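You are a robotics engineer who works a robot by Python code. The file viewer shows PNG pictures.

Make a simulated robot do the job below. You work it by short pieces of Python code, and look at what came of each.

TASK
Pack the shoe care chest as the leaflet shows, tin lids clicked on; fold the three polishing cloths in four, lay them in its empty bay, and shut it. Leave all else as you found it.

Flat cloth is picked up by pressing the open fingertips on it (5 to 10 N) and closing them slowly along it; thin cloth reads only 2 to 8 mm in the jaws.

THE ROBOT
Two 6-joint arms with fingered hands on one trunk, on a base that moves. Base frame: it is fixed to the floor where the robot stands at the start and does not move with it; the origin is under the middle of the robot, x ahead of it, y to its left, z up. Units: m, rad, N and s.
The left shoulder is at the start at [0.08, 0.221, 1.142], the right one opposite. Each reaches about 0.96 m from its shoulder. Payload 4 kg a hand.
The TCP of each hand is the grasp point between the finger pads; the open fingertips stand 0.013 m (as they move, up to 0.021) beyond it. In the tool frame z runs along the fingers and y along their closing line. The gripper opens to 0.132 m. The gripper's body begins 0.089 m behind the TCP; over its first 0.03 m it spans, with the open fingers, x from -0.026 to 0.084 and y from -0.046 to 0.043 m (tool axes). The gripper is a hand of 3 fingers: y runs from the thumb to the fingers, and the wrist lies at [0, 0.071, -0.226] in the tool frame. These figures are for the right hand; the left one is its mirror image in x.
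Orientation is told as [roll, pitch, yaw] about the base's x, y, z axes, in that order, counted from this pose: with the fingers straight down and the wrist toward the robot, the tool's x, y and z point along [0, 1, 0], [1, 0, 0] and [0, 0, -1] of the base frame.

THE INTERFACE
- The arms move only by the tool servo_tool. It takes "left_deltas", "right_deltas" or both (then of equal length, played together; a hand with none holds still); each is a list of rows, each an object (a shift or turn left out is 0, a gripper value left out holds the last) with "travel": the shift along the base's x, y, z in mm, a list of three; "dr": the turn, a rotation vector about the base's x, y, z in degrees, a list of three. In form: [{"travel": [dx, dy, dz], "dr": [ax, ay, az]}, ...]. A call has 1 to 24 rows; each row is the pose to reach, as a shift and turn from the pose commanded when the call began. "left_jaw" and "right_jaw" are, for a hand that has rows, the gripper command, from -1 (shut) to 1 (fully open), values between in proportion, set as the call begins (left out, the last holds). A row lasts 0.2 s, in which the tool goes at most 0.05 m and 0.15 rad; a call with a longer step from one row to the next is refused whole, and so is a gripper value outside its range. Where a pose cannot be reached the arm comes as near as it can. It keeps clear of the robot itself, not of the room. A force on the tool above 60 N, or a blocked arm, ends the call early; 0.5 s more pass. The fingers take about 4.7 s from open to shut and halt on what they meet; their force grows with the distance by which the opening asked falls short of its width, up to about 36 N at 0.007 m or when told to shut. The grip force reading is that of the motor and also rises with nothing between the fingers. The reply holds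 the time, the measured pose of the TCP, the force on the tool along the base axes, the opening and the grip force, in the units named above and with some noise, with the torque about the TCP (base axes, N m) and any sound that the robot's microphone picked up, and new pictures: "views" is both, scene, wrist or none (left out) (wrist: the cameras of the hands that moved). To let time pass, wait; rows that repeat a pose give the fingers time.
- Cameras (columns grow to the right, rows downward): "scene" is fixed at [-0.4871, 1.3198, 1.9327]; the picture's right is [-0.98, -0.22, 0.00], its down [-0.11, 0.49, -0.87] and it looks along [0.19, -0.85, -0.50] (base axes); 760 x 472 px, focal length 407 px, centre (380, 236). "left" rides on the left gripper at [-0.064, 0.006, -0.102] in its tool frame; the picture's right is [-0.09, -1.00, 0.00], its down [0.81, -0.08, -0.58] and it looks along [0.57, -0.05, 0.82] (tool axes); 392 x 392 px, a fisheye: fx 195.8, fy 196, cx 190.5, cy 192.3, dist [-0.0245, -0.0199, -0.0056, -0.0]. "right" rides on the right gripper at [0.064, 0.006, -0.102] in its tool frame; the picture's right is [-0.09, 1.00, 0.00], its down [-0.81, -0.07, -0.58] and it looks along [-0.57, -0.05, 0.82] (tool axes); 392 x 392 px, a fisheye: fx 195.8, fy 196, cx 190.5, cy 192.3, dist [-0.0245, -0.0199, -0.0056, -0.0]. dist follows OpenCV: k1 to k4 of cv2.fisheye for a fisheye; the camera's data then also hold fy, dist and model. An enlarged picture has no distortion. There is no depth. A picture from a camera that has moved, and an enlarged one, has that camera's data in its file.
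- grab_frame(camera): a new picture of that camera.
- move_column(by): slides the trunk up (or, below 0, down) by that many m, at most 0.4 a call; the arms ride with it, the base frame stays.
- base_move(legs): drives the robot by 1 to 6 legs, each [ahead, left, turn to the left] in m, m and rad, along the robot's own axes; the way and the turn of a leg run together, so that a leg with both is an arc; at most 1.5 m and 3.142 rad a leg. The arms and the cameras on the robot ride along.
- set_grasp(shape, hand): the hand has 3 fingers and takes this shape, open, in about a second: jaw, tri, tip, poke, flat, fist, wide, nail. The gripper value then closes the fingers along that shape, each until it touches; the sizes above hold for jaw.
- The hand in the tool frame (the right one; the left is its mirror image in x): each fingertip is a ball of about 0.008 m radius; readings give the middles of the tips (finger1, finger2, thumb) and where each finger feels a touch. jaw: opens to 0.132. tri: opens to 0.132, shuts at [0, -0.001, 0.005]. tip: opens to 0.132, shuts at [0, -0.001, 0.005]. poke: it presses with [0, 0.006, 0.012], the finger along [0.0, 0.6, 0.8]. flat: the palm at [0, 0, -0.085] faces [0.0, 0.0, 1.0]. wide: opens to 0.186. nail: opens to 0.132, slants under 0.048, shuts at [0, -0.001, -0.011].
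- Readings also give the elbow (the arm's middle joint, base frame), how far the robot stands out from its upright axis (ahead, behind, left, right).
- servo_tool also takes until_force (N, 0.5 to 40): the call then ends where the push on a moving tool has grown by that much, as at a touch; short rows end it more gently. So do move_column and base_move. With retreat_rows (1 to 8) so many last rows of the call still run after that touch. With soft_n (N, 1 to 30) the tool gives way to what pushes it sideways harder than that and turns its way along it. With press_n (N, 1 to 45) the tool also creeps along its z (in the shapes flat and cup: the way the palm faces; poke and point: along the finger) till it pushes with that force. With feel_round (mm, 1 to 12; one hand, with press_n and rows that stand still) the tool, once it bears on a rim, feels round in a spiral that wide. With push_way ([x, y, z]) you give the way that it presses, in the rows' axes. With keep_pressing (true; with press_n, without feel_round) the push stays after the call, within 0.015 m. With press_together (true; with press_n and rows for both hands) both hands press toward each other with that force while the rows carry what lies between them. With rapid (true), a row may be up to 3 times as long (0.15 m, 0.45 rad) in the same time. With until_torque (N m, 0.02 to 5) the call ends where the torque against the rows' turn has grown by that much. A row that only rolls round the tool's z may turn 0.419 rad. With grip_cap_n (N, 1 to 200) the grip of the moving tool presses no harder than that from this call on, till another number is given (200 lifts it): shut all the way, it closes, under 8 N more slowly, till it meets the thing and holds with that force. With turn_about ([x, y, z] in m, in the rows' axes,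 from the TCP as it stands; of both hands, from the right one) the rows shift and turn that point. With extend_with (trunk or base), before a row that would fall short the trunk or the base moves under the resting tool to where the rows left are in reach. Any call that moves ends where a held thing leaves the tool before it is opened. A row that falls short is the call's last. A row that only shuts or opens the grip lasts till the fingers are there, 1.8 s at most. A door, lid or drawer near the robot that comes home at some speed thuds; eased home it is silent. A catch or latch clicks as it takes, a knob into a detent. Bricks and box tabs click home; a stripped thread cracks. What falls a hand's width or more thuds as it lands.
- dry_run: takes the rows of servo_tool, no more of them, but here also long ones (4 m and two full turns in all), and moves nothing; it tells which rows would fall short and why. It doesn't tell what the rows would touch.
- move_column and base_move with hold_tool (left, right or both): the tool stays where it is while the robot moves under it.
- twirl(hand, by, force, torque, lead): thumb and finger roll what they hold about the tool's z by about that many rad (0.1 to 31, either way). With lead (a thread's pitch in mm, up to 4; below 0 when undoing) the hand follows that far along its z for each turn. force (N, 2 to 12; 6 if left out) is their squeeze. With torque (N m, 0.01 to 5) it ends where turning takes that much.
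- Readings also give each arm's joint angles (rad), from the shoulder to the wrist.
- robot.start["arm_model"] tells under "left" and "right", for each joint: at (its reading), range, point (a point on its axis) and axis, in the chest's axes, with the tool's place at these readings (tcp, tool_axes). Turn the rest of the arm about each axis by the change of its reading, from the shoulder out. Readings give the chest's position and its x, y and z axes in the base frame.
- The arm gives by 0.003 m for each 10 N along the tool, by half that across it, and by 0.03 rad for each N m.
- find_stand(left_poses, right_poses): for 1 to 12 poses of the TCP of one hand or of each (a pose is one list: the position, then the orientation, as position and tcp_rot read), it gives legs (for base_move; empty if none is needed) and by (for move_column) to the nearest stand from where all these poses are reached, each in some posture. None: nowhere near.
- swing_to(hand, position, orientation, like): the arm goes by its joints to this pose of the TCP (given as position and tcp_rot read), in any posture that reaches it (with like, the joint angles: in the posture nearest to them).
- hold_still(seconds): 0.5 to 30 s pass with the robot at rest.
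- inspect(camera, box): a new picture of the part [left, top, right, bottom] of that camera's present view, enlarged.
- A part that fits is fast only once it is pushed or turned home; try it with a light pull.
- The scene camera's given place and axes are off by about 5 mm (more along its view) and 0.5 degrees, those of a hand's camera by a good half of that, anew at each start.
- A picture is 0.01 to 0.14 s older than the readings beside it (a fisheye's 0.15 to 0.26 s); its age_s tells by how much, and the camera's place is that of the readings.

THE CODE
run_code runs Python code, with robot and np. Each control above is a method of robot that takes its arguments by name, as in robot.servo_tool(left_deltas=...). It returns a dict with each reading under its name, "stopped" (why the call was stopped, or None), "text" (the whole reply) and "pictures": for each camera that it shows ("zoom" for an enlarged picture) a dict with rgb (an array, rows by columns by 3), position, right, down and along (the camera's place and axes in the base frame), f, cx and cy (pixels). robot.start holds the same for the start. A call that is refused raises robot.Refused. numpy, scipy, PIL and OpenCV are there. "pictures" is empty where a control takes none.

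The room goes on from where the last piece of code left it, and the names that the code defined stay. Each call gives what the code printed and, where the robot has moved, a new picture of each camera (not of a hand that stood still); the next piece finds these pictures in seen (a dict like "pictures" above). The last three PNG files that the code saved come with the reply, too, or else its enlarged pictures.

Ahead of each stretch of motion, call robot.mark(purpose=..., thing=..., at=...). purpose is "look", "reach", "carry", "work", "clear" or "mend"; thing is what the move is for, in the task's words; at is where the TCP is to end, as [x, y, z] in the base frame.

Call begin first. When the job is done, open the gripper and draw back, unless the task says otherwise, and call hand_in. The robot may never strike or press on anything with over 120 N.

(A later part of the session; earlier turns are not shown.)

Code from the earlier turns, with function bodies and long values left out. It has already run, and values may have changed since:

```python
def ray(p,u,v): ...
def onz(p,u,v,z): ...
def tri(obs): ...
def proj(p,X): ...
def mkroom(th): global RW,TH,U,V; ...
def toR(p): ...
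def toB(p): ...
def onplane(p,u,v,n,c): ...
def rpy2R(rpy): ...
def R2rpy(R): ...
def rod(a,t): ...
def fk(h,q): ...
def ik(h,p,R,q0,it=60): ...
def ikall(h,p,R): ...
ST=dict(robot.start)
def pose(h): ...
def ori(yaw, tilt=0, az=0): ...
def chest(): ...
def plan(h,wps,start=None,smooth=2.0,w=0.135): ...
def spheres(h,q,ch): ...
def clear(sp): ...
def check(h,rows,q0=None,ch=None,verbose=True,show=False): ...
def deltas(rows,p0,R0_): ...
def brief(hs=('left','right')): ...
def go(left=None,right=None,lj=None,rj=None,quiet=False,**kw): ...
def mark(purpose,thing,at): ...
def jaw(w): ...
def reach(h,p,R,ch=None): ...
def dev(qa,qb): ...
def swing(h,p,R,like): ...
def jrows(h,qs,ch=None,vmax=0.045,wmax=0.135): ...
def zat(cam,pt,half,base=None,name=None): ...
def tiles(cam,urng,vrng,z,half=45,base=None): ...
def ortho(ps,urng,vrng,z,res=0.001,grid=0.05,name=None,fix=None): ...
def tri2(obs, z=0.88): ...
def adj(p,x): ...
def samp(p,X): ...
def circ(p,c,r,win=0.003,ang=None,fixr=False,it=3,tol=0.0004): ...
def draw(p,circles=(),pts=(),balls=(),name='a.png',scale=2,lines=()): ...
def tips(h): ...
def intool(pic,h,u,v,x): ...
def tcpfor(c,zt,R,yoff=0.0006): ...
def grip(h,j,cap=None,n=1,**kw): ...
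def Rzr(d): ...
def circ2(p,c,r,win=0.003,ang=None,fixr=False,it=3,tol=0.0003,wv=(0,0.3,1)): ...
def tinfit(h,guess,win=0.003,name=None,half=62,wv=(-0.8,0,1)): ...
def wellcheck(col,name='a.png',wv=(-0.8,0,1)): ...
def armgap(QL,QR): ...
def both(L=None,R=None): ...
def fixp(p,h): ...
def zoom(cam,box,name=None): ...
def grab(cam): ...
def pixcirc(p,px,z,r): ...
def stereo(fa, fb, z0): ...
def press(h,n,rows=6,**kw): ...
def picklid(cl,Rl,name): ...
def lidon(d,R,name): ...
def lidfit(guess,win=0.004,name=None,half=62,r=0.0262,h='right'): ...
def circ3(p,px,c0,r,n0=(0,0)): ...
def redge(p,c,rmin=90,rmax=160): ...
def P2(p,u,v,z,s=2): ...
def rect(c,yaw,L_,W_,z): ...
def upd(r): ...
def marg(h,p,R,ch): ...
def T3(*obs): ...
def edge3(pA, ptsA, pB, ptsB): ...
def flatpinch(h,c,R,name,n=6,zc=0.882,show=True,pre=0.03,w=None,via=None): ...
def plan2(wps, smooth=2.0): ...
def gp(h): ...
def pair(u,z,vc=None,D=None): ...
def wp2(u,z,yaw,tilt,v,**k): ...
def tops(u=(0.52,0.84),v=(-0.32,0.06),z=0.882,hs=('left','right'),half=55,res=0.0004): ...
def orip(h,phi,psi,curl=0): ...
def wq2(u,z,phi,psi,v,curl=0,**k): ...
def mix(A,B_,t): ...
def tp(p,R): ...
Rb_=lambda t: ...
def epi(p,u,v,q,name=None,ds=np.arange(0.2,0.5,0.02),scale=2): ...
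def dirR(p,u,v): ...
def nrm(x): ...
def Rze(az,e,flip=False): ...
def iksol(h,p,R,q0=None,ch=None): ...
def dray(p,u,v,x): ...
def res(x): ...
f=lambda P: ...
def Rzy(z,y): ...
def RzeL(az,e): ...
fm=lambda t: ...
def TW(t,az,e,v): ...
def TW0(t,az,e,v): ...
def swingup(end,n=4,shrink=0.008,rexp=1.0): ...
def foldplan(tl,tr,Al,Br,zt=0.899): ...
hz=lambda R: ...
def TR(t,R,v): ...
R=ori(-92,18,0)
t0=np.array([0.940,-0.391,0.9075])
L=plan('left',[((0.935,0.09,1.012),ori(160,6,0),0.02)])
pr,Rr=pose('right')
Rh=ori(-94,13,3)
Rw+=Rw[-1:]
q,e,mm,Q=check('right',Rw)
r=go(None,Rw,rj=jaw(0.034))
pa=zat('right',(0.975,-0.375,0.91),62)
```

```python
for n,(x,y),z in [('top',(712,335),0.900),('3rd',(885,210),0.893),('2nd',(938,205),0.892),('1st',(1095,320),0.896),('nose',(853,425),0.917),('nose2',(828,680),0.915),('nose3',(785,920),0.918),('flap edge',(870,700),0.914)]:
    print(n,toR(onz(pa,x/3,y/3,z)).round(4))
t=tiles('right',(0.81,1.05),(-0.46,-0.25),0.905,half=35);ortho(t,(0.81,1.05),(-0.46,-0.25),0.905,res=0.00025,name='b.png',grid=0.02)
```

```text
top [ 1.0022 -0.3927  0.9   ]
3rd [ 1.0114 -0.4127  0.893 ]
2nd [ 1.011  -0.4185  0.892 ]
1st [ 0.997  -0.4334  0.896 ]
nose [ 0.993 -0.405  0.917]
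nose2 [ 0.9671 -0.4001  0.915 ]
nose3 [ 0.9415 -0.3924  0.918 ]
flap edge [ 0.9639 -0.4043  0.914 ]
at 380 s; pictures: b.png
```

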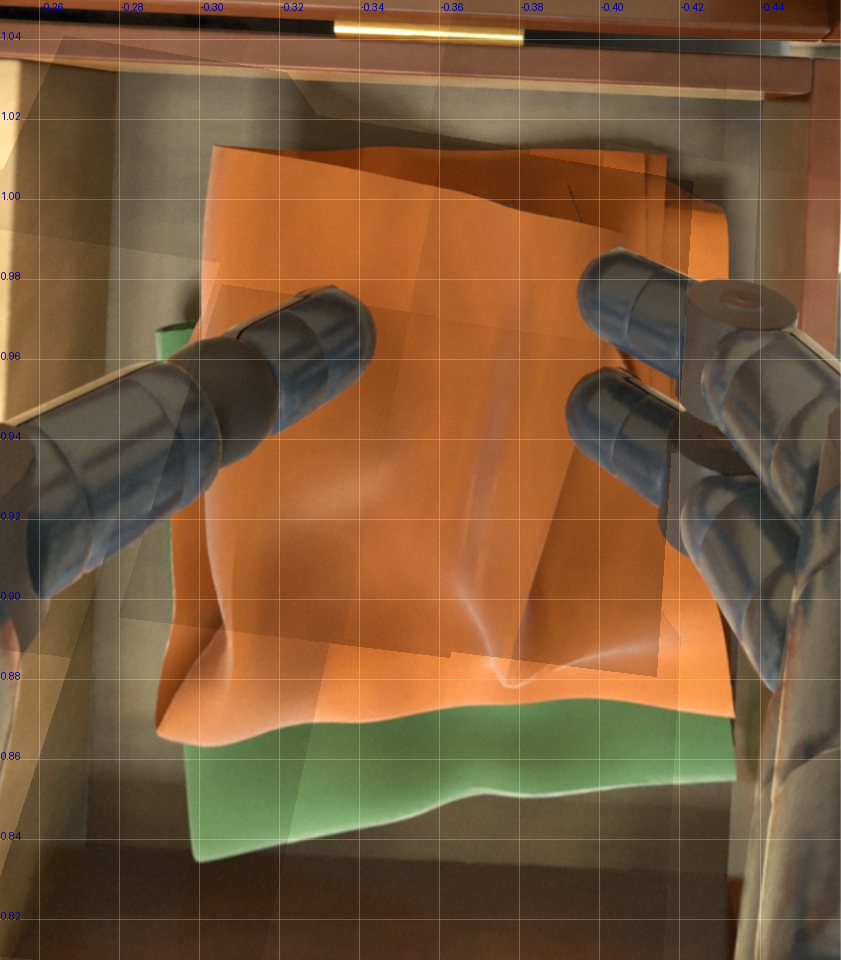

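```python
Rh=ori(-98,17,0)
pg=np.array([0.984,-0.390,0.9195])-0.005*Rh[:,2]
Rw=plan('right',[(pg+[0,0,0.02],Rh,0.018),(pg,Rh,0.01)],smooth=1.2);Rw+=Rw[-1:]
q,e,mm,Q=check('right',Rw);assert e<1e-3
mark('mend','orange polishing cloth',pg)
r=go(None,Rw);print(tips('right'))
pa=zoom('right',[110,100,270,260]); draw(pa,name='a.png',scale=2)
r=grip('right',-1,10,n=2)
pa=zoom('right',[110,100,270,260]); draw(pa,name='b.png',scale=2)
```

```text
right rows 6 ikerr 0.0000 margin 0.45 (3, 4) dq 0.08 qend [ 0.19  0.79  0.    0.49  0.83 -1.18  1.12] [('hand-clid2', 0.024, 1), ('hand-clid3', 0.034, 0), ('hand-clid1', 0.035, 4)]
["right joints allow a turn about the tool's z of: [1.396, -0.175]"]
right p [ 0.9825 -0.3905  0.9244] z [ 0.289 -0.003 -0.957] yaw -97.6 F [-0.8  0.2 -0.9] w 0.0336 g 0.0 q [ 0.18  0.76  0.    0.55  0.82 -1.2   1.14]
[array([ 0.9925, -0.4164,  0.923 ]), array([ 0.9684, -0.4138,  0.9154]), array([ 0.9876, -0.3649,  0.9216])]
None [] t 384.8 tips [[0.0124, 0.0066, 0.0063], [-0.0121, 0.0053, 0.0069], [0.0004, -0.0059, 0.0046]]
right p [ 0.9825 -0.3903  0.9246] z [ 0.289 -0.003 -0.957] yaw -97.6 F [-0.5 -0.1 -0.4] w 0.0 g 10.0 q [ 0.18  0.76  0.    0.55  0.82 -1.2   1.14]
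at 385 s; pictures: scene, right, a.png, b.png
```

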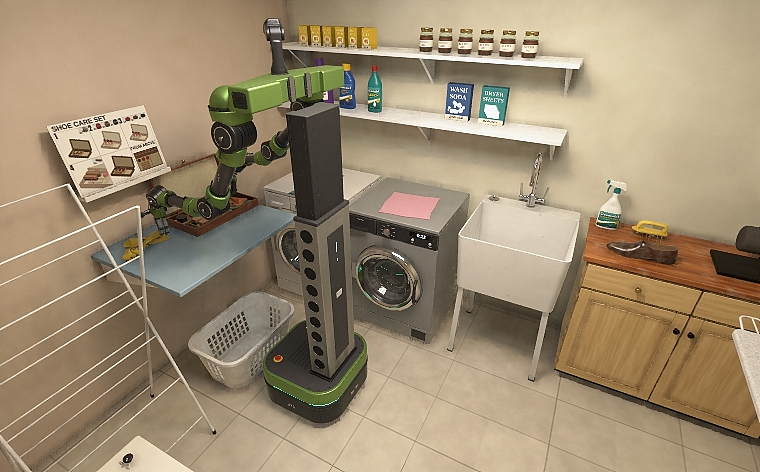

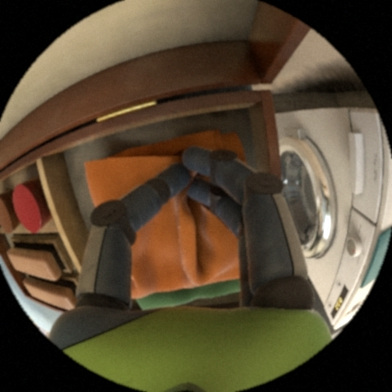

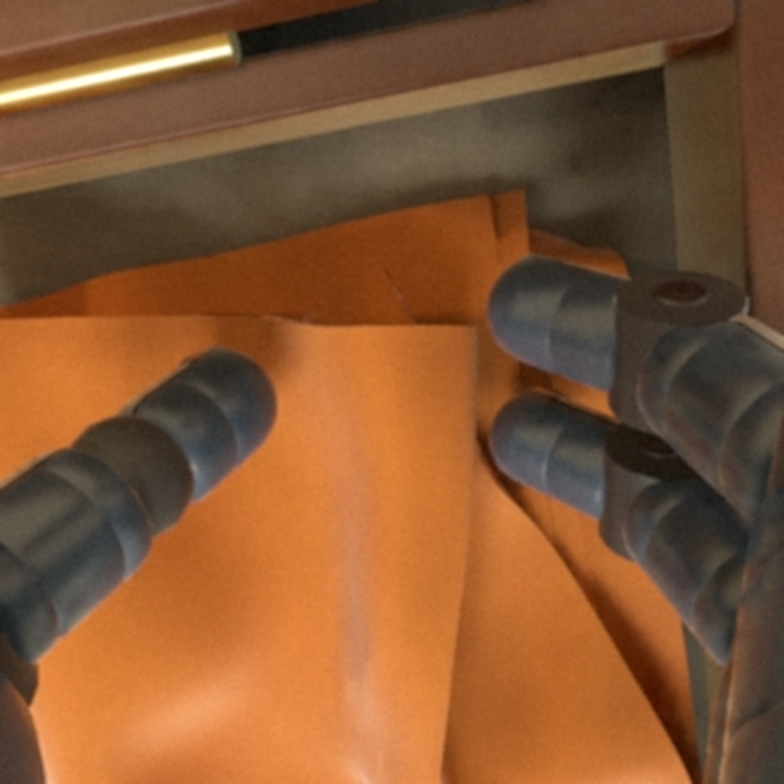

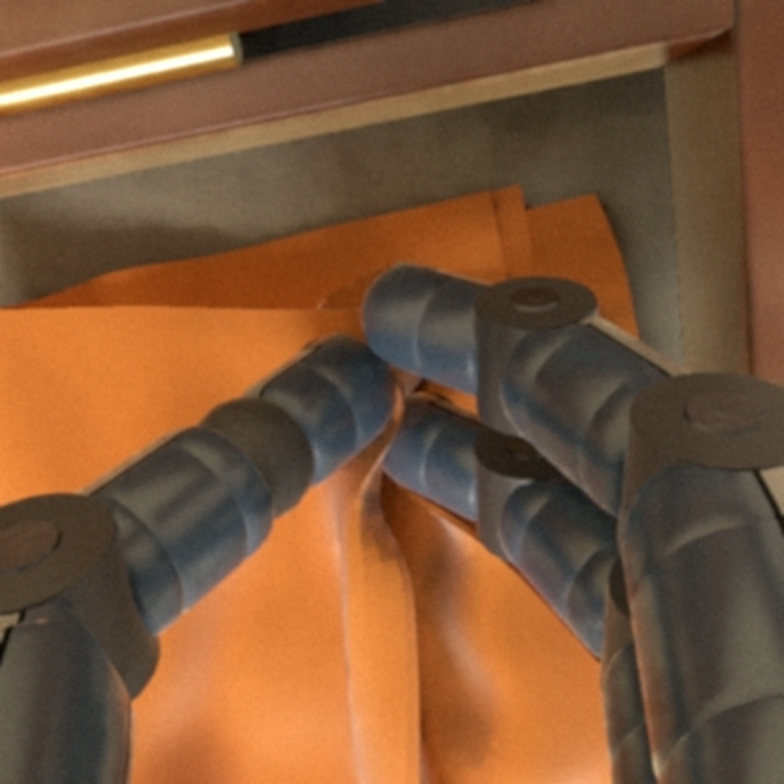

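```python
pr,Rr=pose('right')
Rw=plan('right',[(pr+[-0.003,-0.004,0.03],Rr,0.012)],smooth=1.2);Rw+=Rw[-1:]*2
q,e,mm,Q=check('right',Rw);assert e<1e-3
r=go(None,Rw)
pa=zoom('right',[110,100,270,260]); draw(pa,name='a.png',scale=3)
pc=zat('scene',(0.96,-0.37,0.93),12); draw(pc,name='c.png')
```

```text
right rows 6 ikerr 0.0000 margin 0.50 (3, 0) dq 0.09 qend [ 0.19  0.71  0.    0.73  0.79 -1.3   1.24] [('hand-clid2', 0.024, 0), ('hand-clid3', 0.037, 0), ('hand-clid1', 0.039, 0)]
["right joints allow a turn about the tool's z of: [1.396, -0.524]"]
right p [ 0.9779 -0.3944  0.9548] z [ 0.289 -0.003 -0.957] yaw -97.6 F [-1.2  0.1 -1.8] w 0.0 g 10.0 q [ 0.19  0.69  0.    0.78  0.78 -1.31  1.25]
at 386 s; pictures: scene, right, a.png, c.png
```

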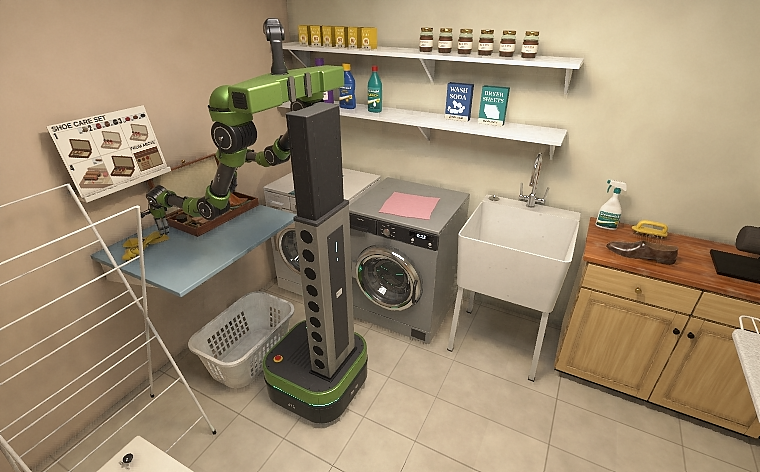

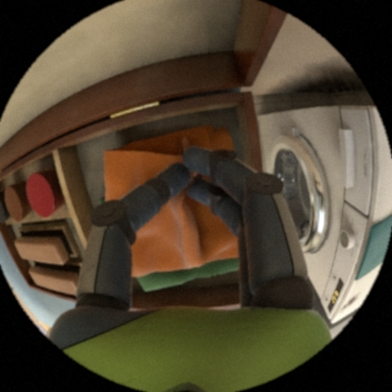

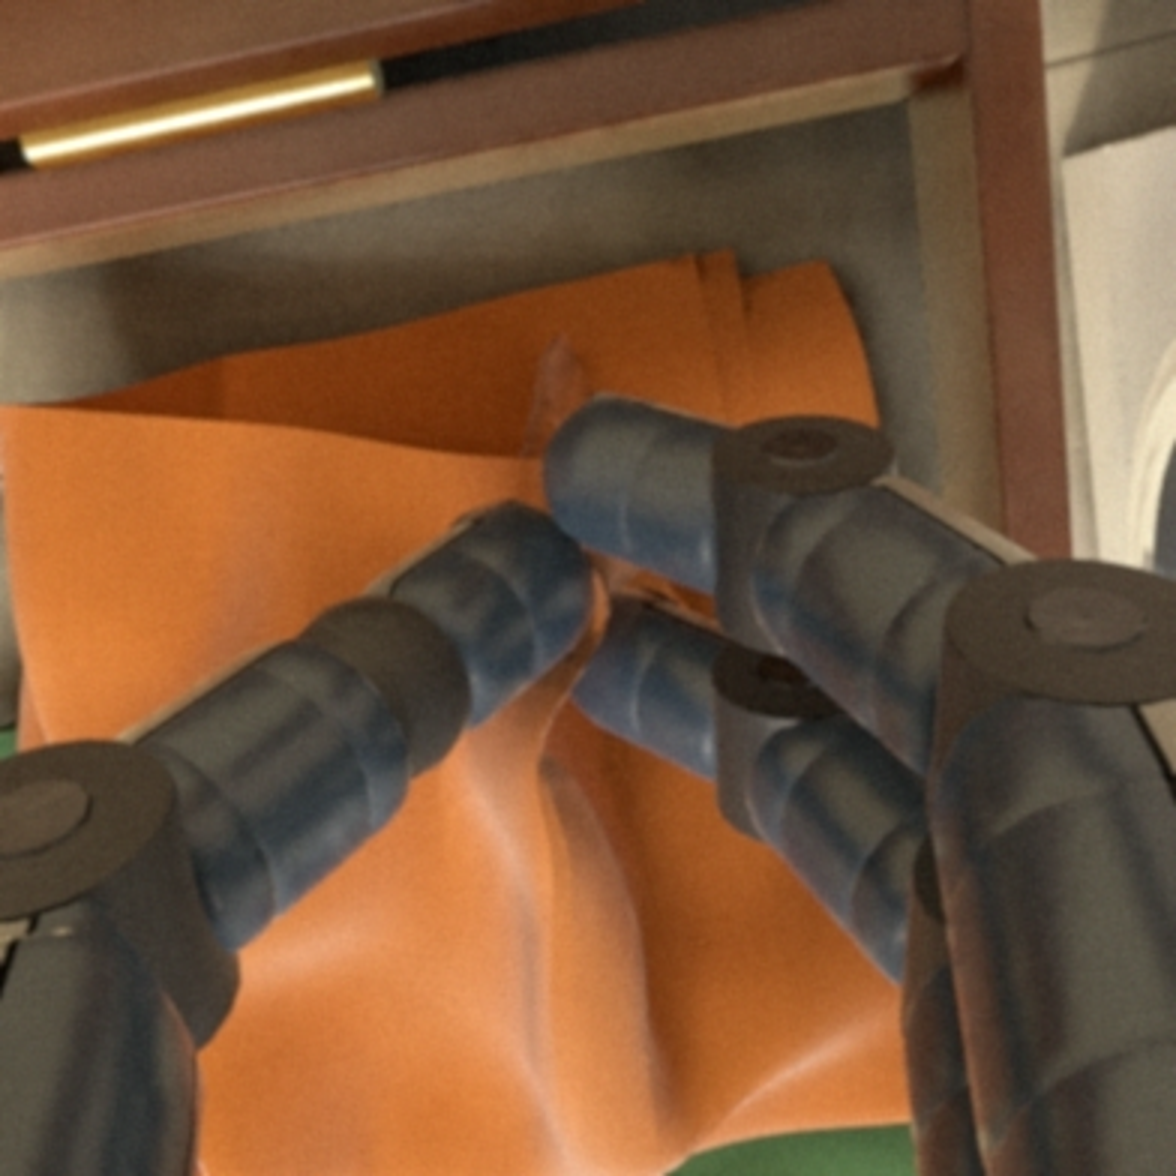

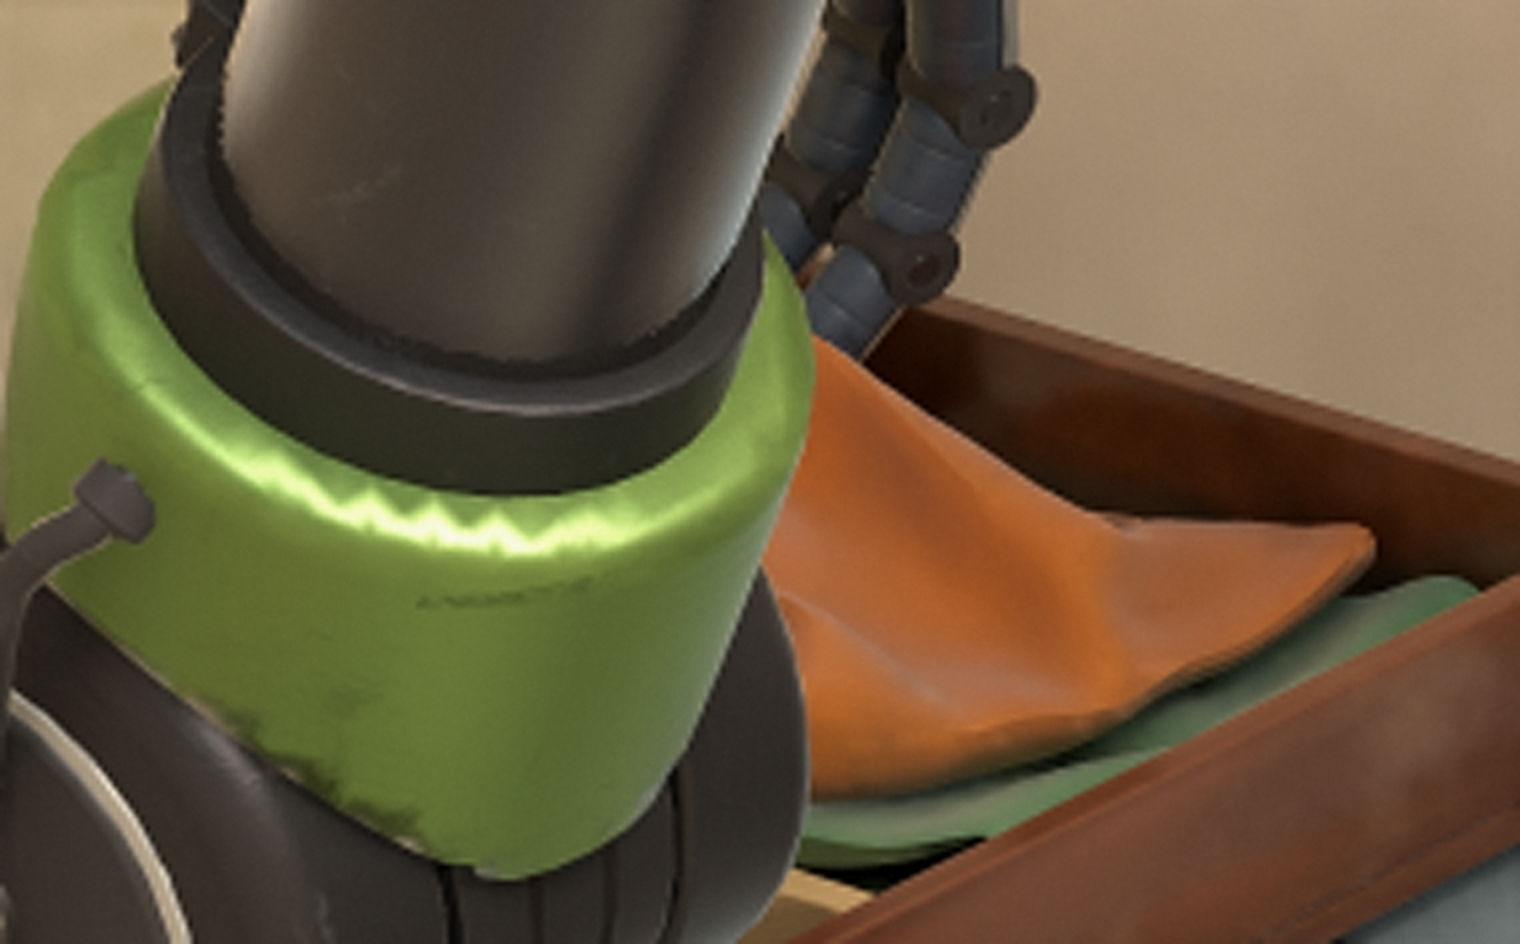

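```python
pr,Rr=pose('right');g=pr+0.005*Rr[:,2]
R2=rod([1,0,0],np.radians(-28))@Rr;print(R2[:,2])
W=[(g+[0,-0.008,0.006],mix(Rr,R2,0.6),0.01),(g+[0.002,-0.015,0.003],R2,0.01),(g+[0.003,-0.012,-0.012],R2,0.008),(g+[0.004,-0.002,-0.028],R2,0.008)]
Rw=plan('right',[(a-0.005*R[:,2],R,v) for a,R,v in W],smooth=1.2);Rw+=Rw[-1:]
q,e,mm,Q=check('right',Rw);assert e<1e-3
r=go(None,Rw)
pa=zoom('right',[110,100,270,260]); draw(pa,name='a.png',scale=3)
```

```text
[ 0.2891 -0.4517 -0.844 ]
right rows 11 ikerr 0.0000 margin 0.66 (3, 9) dq 0.14 qend [ 0.01  0.69  0.    0.7   0.27 -1.09  1.42] [('hand-clid2', 0.024, 9), ('hand-clid1', 0.031, 9), ('hand-clid3', 0.038, 7)]
["right joints allow a turn about the tool's z of: [1.222, -0.349]"]
right p [ 0.9826 -0.3938  0.9261] z [ 0.291 -0.455 -0.842] yaw -98.2 F [ 0.1  1.3 -1.7] w 0.0 g 9.8 q [ 0.01  0.68  0.    0.73  0.26 -1.1   1.42]
at 390 s; pictures: scene, right, a.png
```

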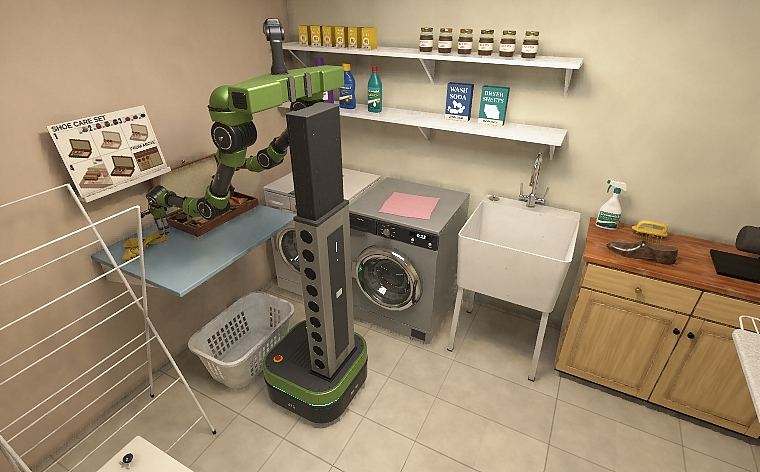

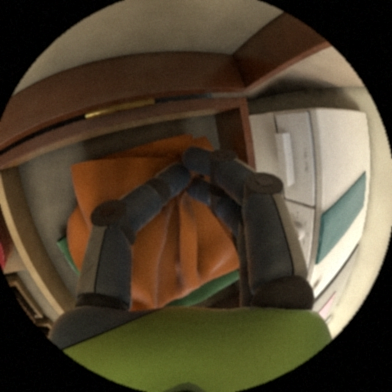

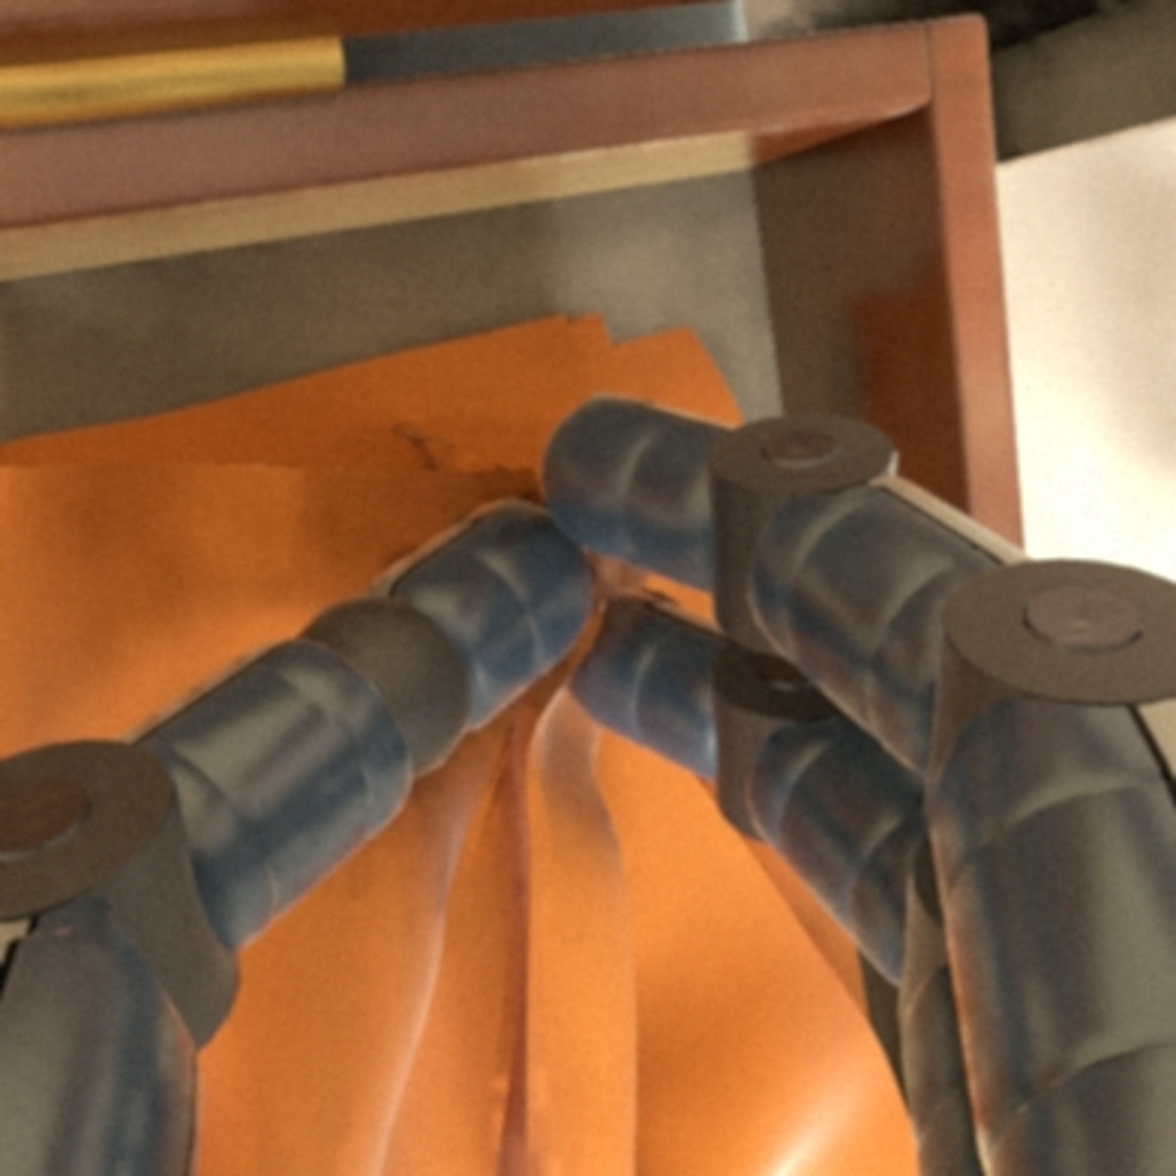

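```python
print(toR(onz(pa,395/3,428/3,0.897)))
pr,Rr=pose('right')
Rw=plan('right',[(pr+[-0.006,-0.003,0.05],Rr,0.014)],smooth=1.2);Rw+=Rw[-1:]*2
q,e,mm,Q=check('right',Rw);assert e<1e-3
r=go(None,Rw)
pa=zoom('right',[110,100,270,260]); draw(pa,name='a.png',scale=3)
pc=zat('scene',(0.96,-0.37,0.93),12); draw(pc,name='c.png')
```

```text
[ 1.0048 -0.3879  0.897 ]
right rows 7 ikerr 0.0000 margin 0.70 (3, 0) dq 0.07 qend [ 0.02  0.62  0.    0.96  0.24 -1.28  1.46] [('hand-clid2', 0.025, 0), ('hand-clid1', 0.036, 0), ('hand-clid3', 0.038, 0)]
["right joints allow a turn about the tool's z of: [1.222, -0.873]"]
right p [ 0.9764 -0.3972  0.9761] z [ 0.291 -0.455 -0.842] yaw -98.2 F [ 0.   1.4 -2.1] w 0.0 g 9.8 q [ 0.02  0.61  0.    0.99  0.24 -1.29  1.47]
at 391 s; pictures: scene, right, a.png, c.png
```

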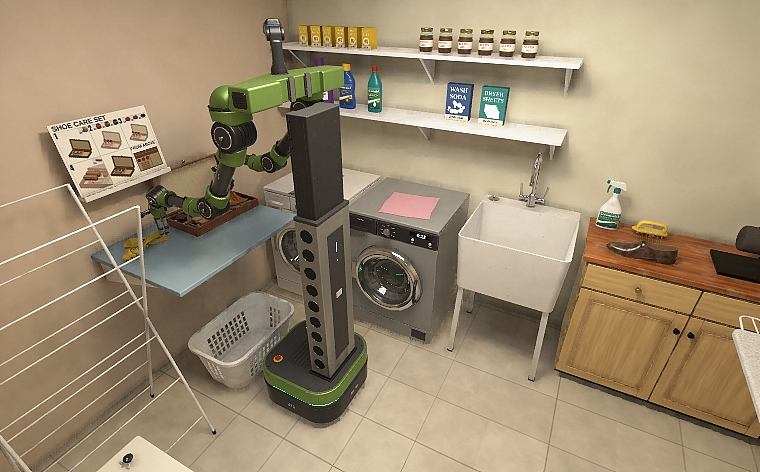

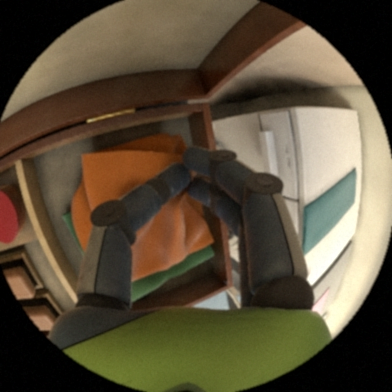

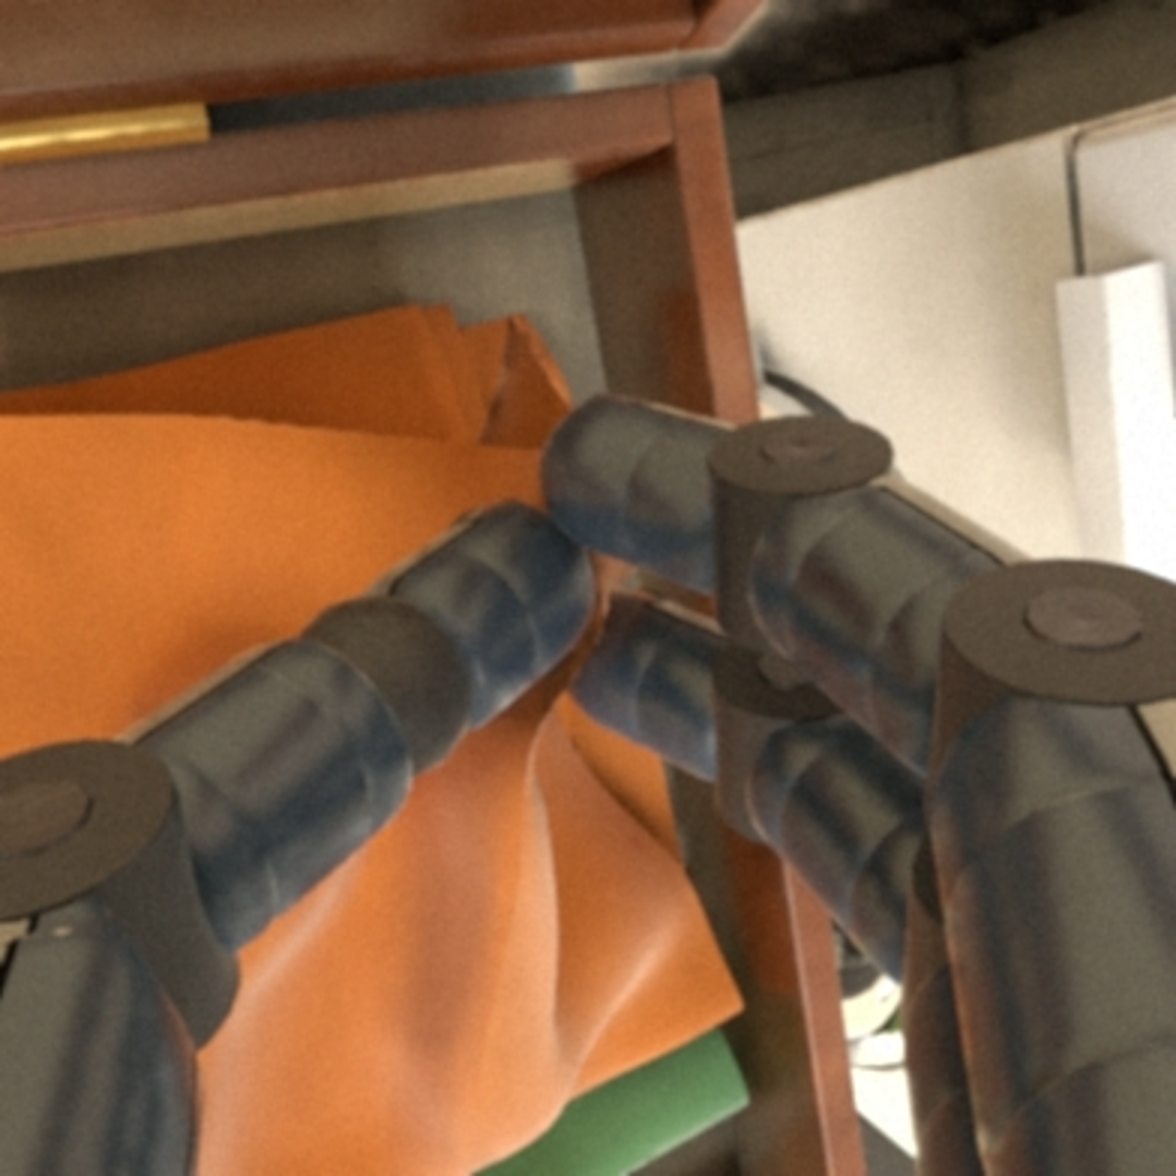

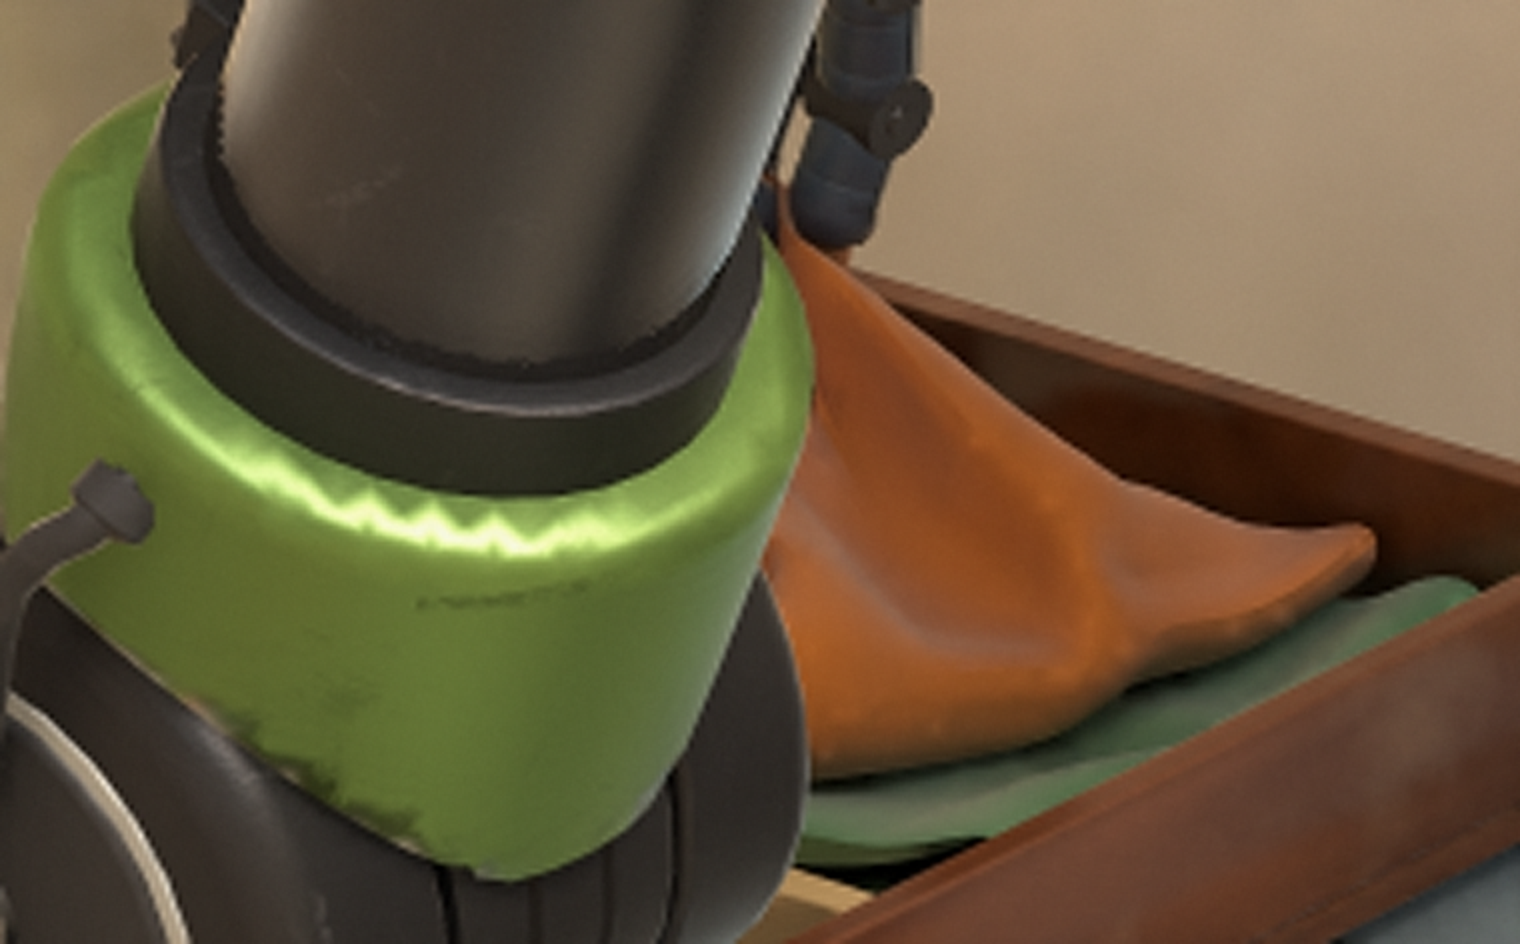

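```python
print(toR(onz(pa,515/3,318/3,0.92)))
pr,Rr=pose('right')
Rw=plan('right',[(pr+[0.003,-0.003,-0.024],Rr,0.012),(pr+[0.005,0.008,-0.039],Rr,0.008),(pr+[0.006,0.02,-0.052],Rr,0.008)],smooth=1.1);Rw+=Rw[-1:]*2
q,e,mm,Q=check('right',Rw);assert e<1e-3
r=go(None,Rw)
pa=zoom('right',[110,100,270,260]); draw(pa,name='a.png',scale=3)
```

```text
[ 1.0074 -0.4194  0.92  ]
right rows 10 ikerr 0.0000 margin 0.64 (3, 7) dq 0.05 qend [-0.02  0.7   0.    0.68  0.25 -1.07  1.44] [('hand-clid2', 0.024, 6), ('hand-clid1', 0.03, 9), ('hand-clid3', 0.038, 4)]
["right joints allow a turn about the tool's z of: [1.047, -0.349]"]
right p [ 0.9829 -0.3771  0.9238] z [ 0.292 -0.456 -0.841] yaw -98.4 F [ 0.4  1.3 -1.1] w 0.0 g 10.0 q [-0.02  0.68  0.    0.71  0.25 -1.08  1.45]
at 394 s; pictures: scene, right, a.png
```

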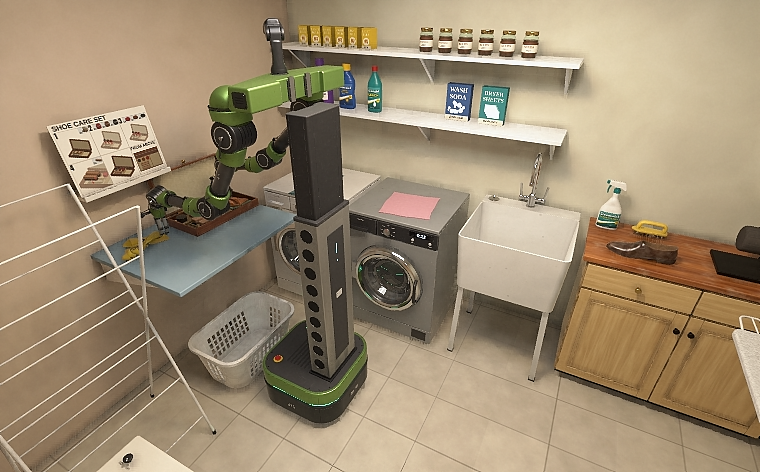

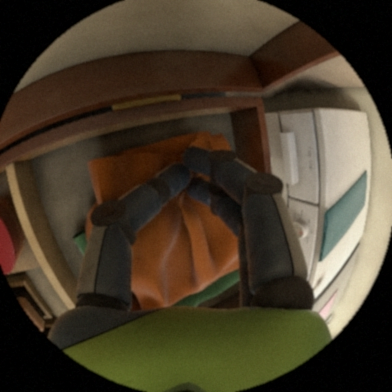

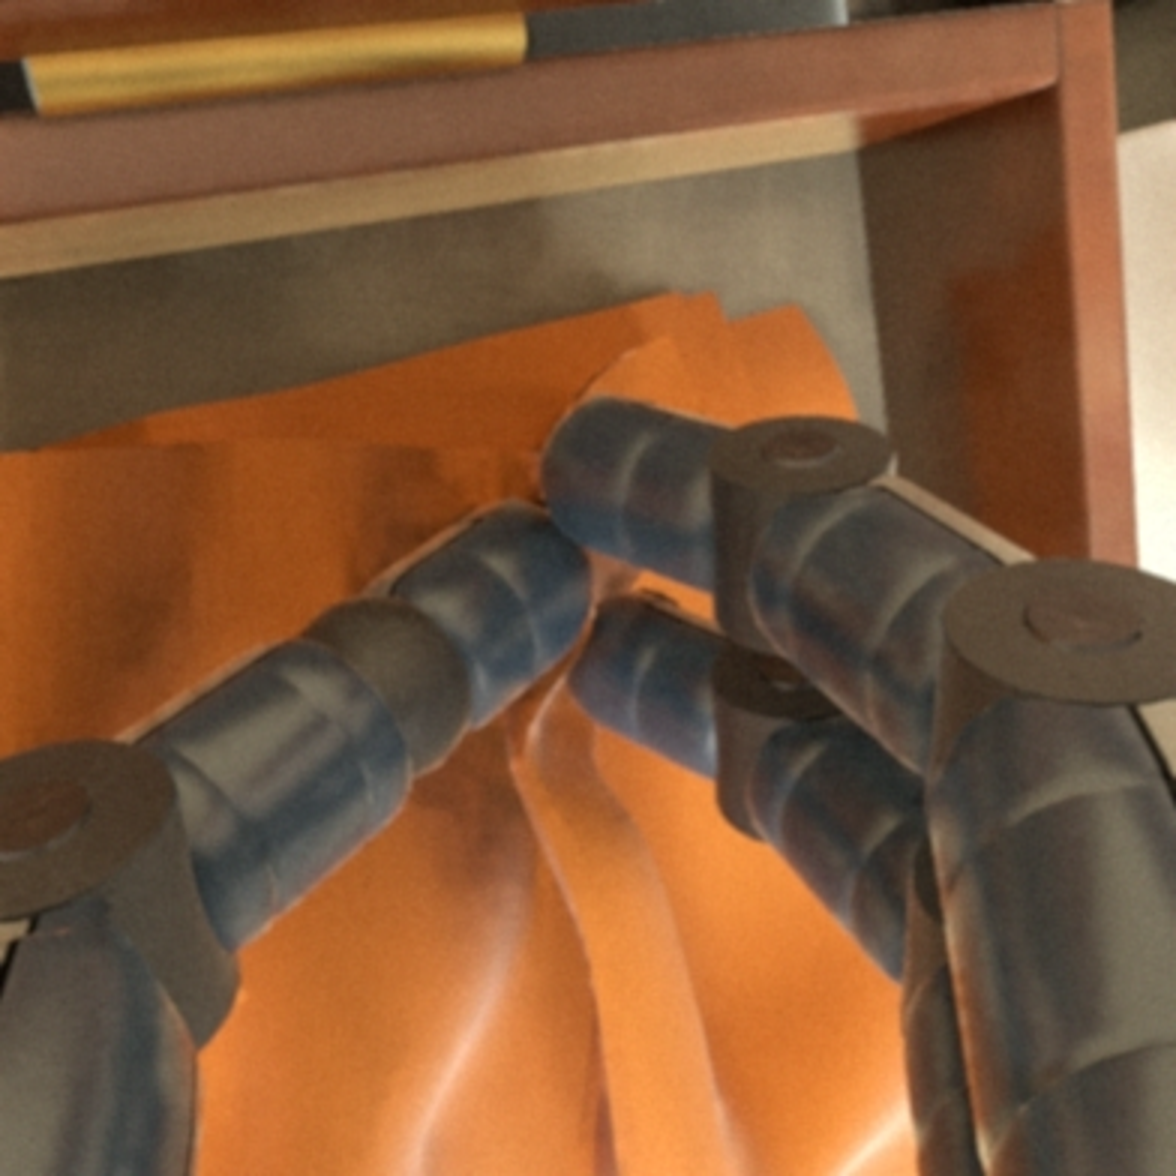

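```python
pr,Rr=pose('right')
Rw=plan('right',[(pr+[0,-0.003,0.004],Rr,0.01,4),(pr+[-0.005,-0.003,0.04],Rr,0.016),((0.90,-0.35,1.02),ori(-90,28,8),0.03)],smooth=1.4);Rw+=Rw[-1:]
q,e,mm,Q=check('right',Rw);assert e<1e-3
mark('clear','orange polishing cloth',Rw[-1][0])
r=go(None,Rw,rj=jaw(0.036))
pa=zat('right',(0.94,-0.365,0.905),62); draw(pa,name='a.png',scale=3)
pb=zat('left',(0.96,0.09,0.885),62); draw(pb,name='b.png',scale=2)
t=tiles('left',(0.89,1.07),(0.02,0.2),0.883,half=35);ortho(t,(0.89,1.07),(0.02,0.2),0.883,res=0.00022,name='c.png',grid=0.02)
```

```text
right rows 13 ikerr 0.0000 margin 0.49 (5, 11) dq 0.18 qend [ 0.18  0.32  0.    1.5   0.84 -1.52  1.3 ] [('hand-clid2', 0.024, 3), ('hand-clid1', 0.029, 0), ('hand-clid3', 0.038, 4)]
["right joints allow a turn about the tool's z of: [1.396, -1.047]"]
right p [ 0.8993 -0.3502  1.0207] z [ 0.465  0.067 -0.883] yaw -89.2 F [-1.8  0.3 -1.7] w 0.0362 g 0.2 q [ 0.18  0.31  0.    1.52  0.84 -1.52  1.3 ]
at 398 s; pictures: scene, right, a.png, b.png, c.png
```

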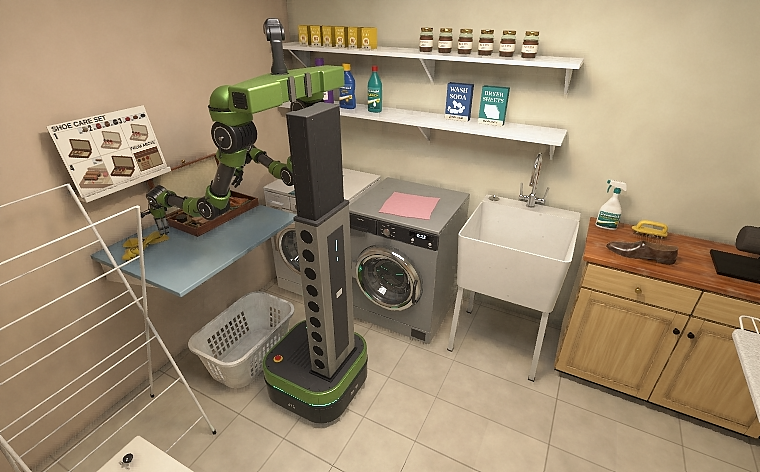

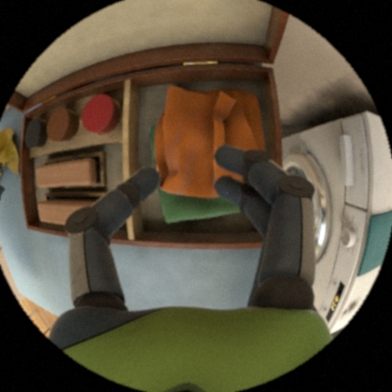

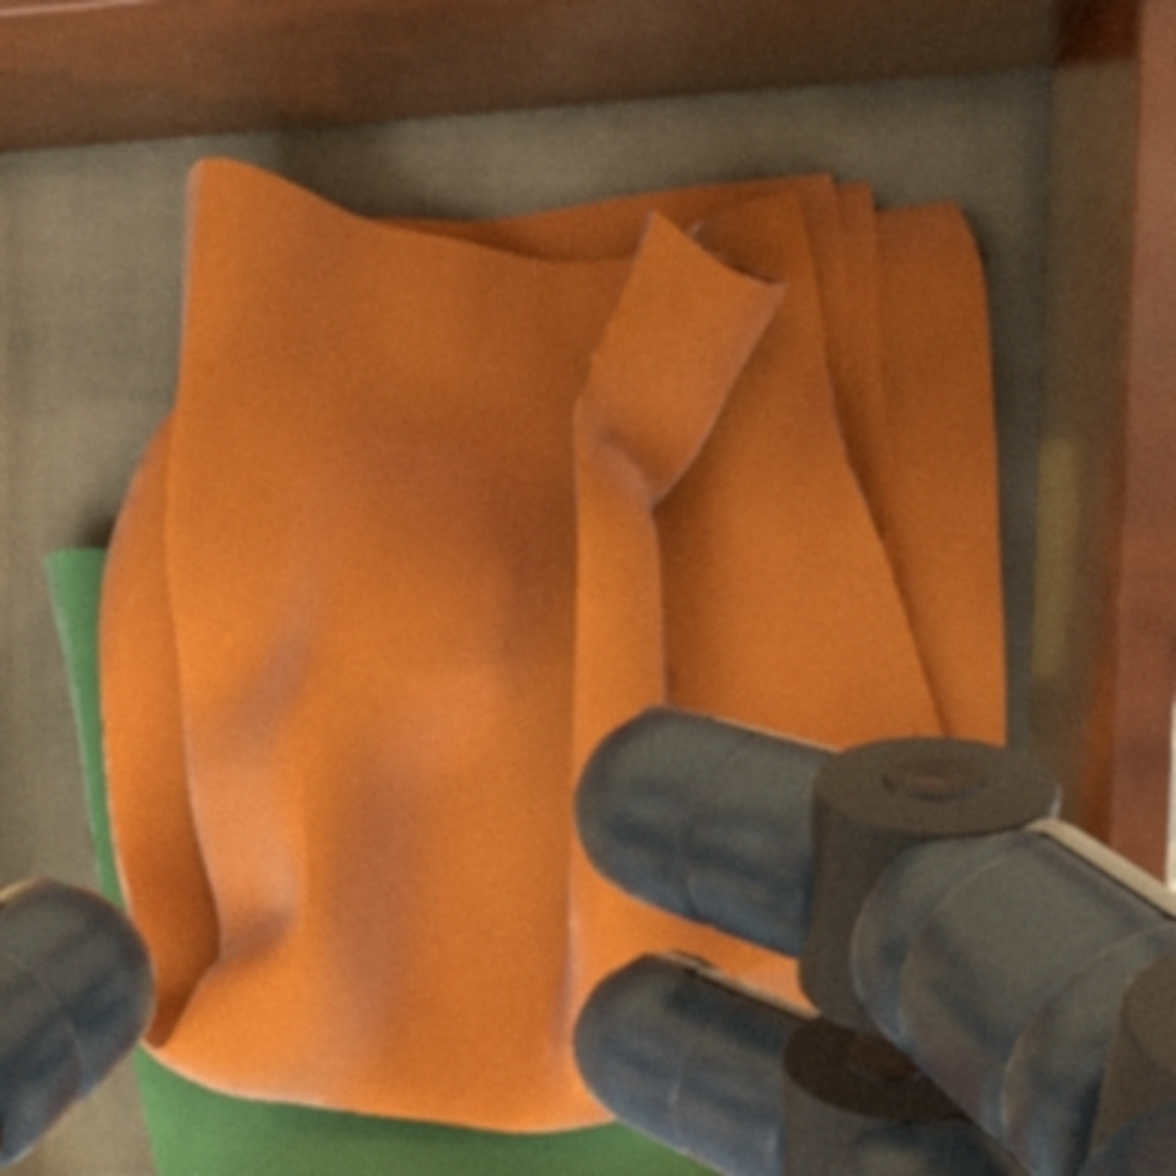

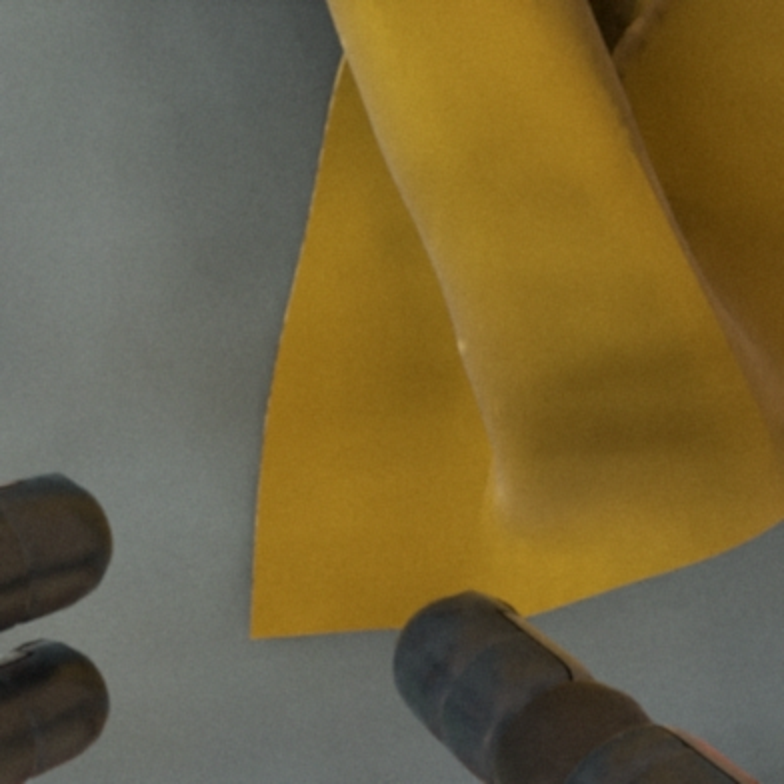

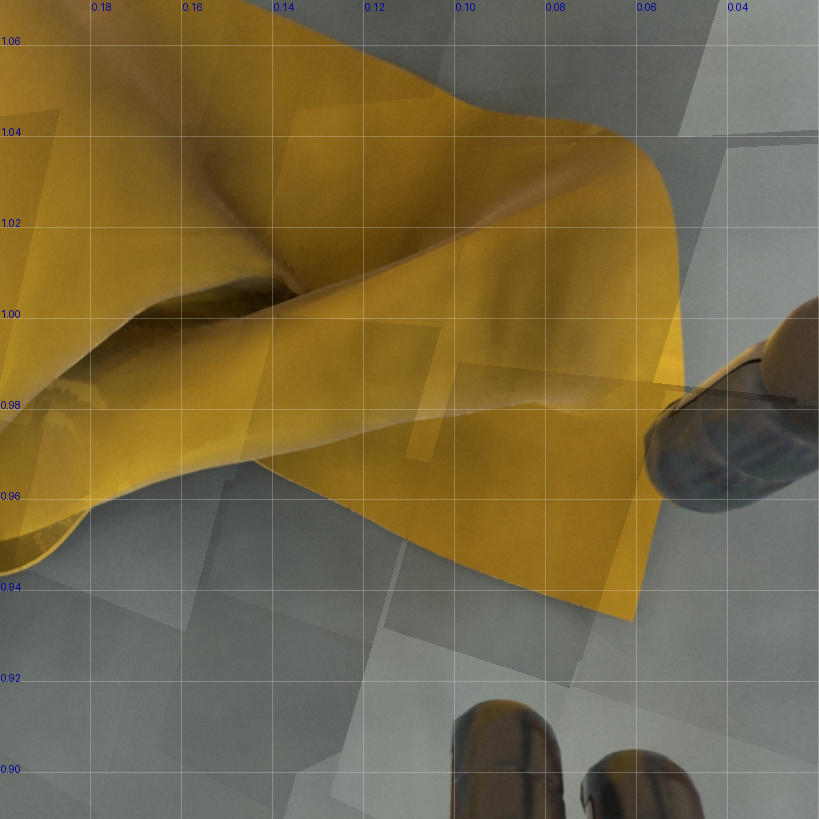

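```python
flatpinch('left',(0.970,0.0765),ori(165,3,0),'yellow polishing cloth',n=6,zc=0.882,pre=0.035)
pc=zat('scene',(0.97,0.10,0.9),12); draw(pc,name='c.png')
```

```text
left rows 5 ikerr 0.0000 margin 0.26 (6, 2) dq 0.17 qend [ 0.    0.64  0.    0.73  0.28 -0.65  2.72] [('hand-shelf', 0.062, 1), ('wrist-shelf', 0.065, 2), ('hand-clid1', 0.087, 4)]
["left joints allow a turn about the tool's z of: [0.698, -0.175]"]
None [] t 400.5 [-0.13, -0.44, 2.47]
left p [0.9701 0.0766 0.8958] z [ 0.05  -0.001 -0.999] yaw 165.0 F [-1.2 -0.2  8.9] w 0.0358 g 0.0 q [ 0.    0.64  0.    0.7   0.29 -0.63  2.7 ]
None 404.3 [[-0.0117, 0.0019, 0.0048], [0.0124, 0.008, 0.0054], [0.0004, -0.0038, 0.0034]]
left p [0.9714 0.0763 0.8953] z [ 0.055 -0.004 -0.998] yaw 165.0 F [ 0.2 -1.3  5.2] w 0.0 g 30.3 q [ 0.    0.64  0.    0.7   0.3  -0.62  2.7 ]
at 404 s; pictures: scene, left, a.png, b.png, c.png
```

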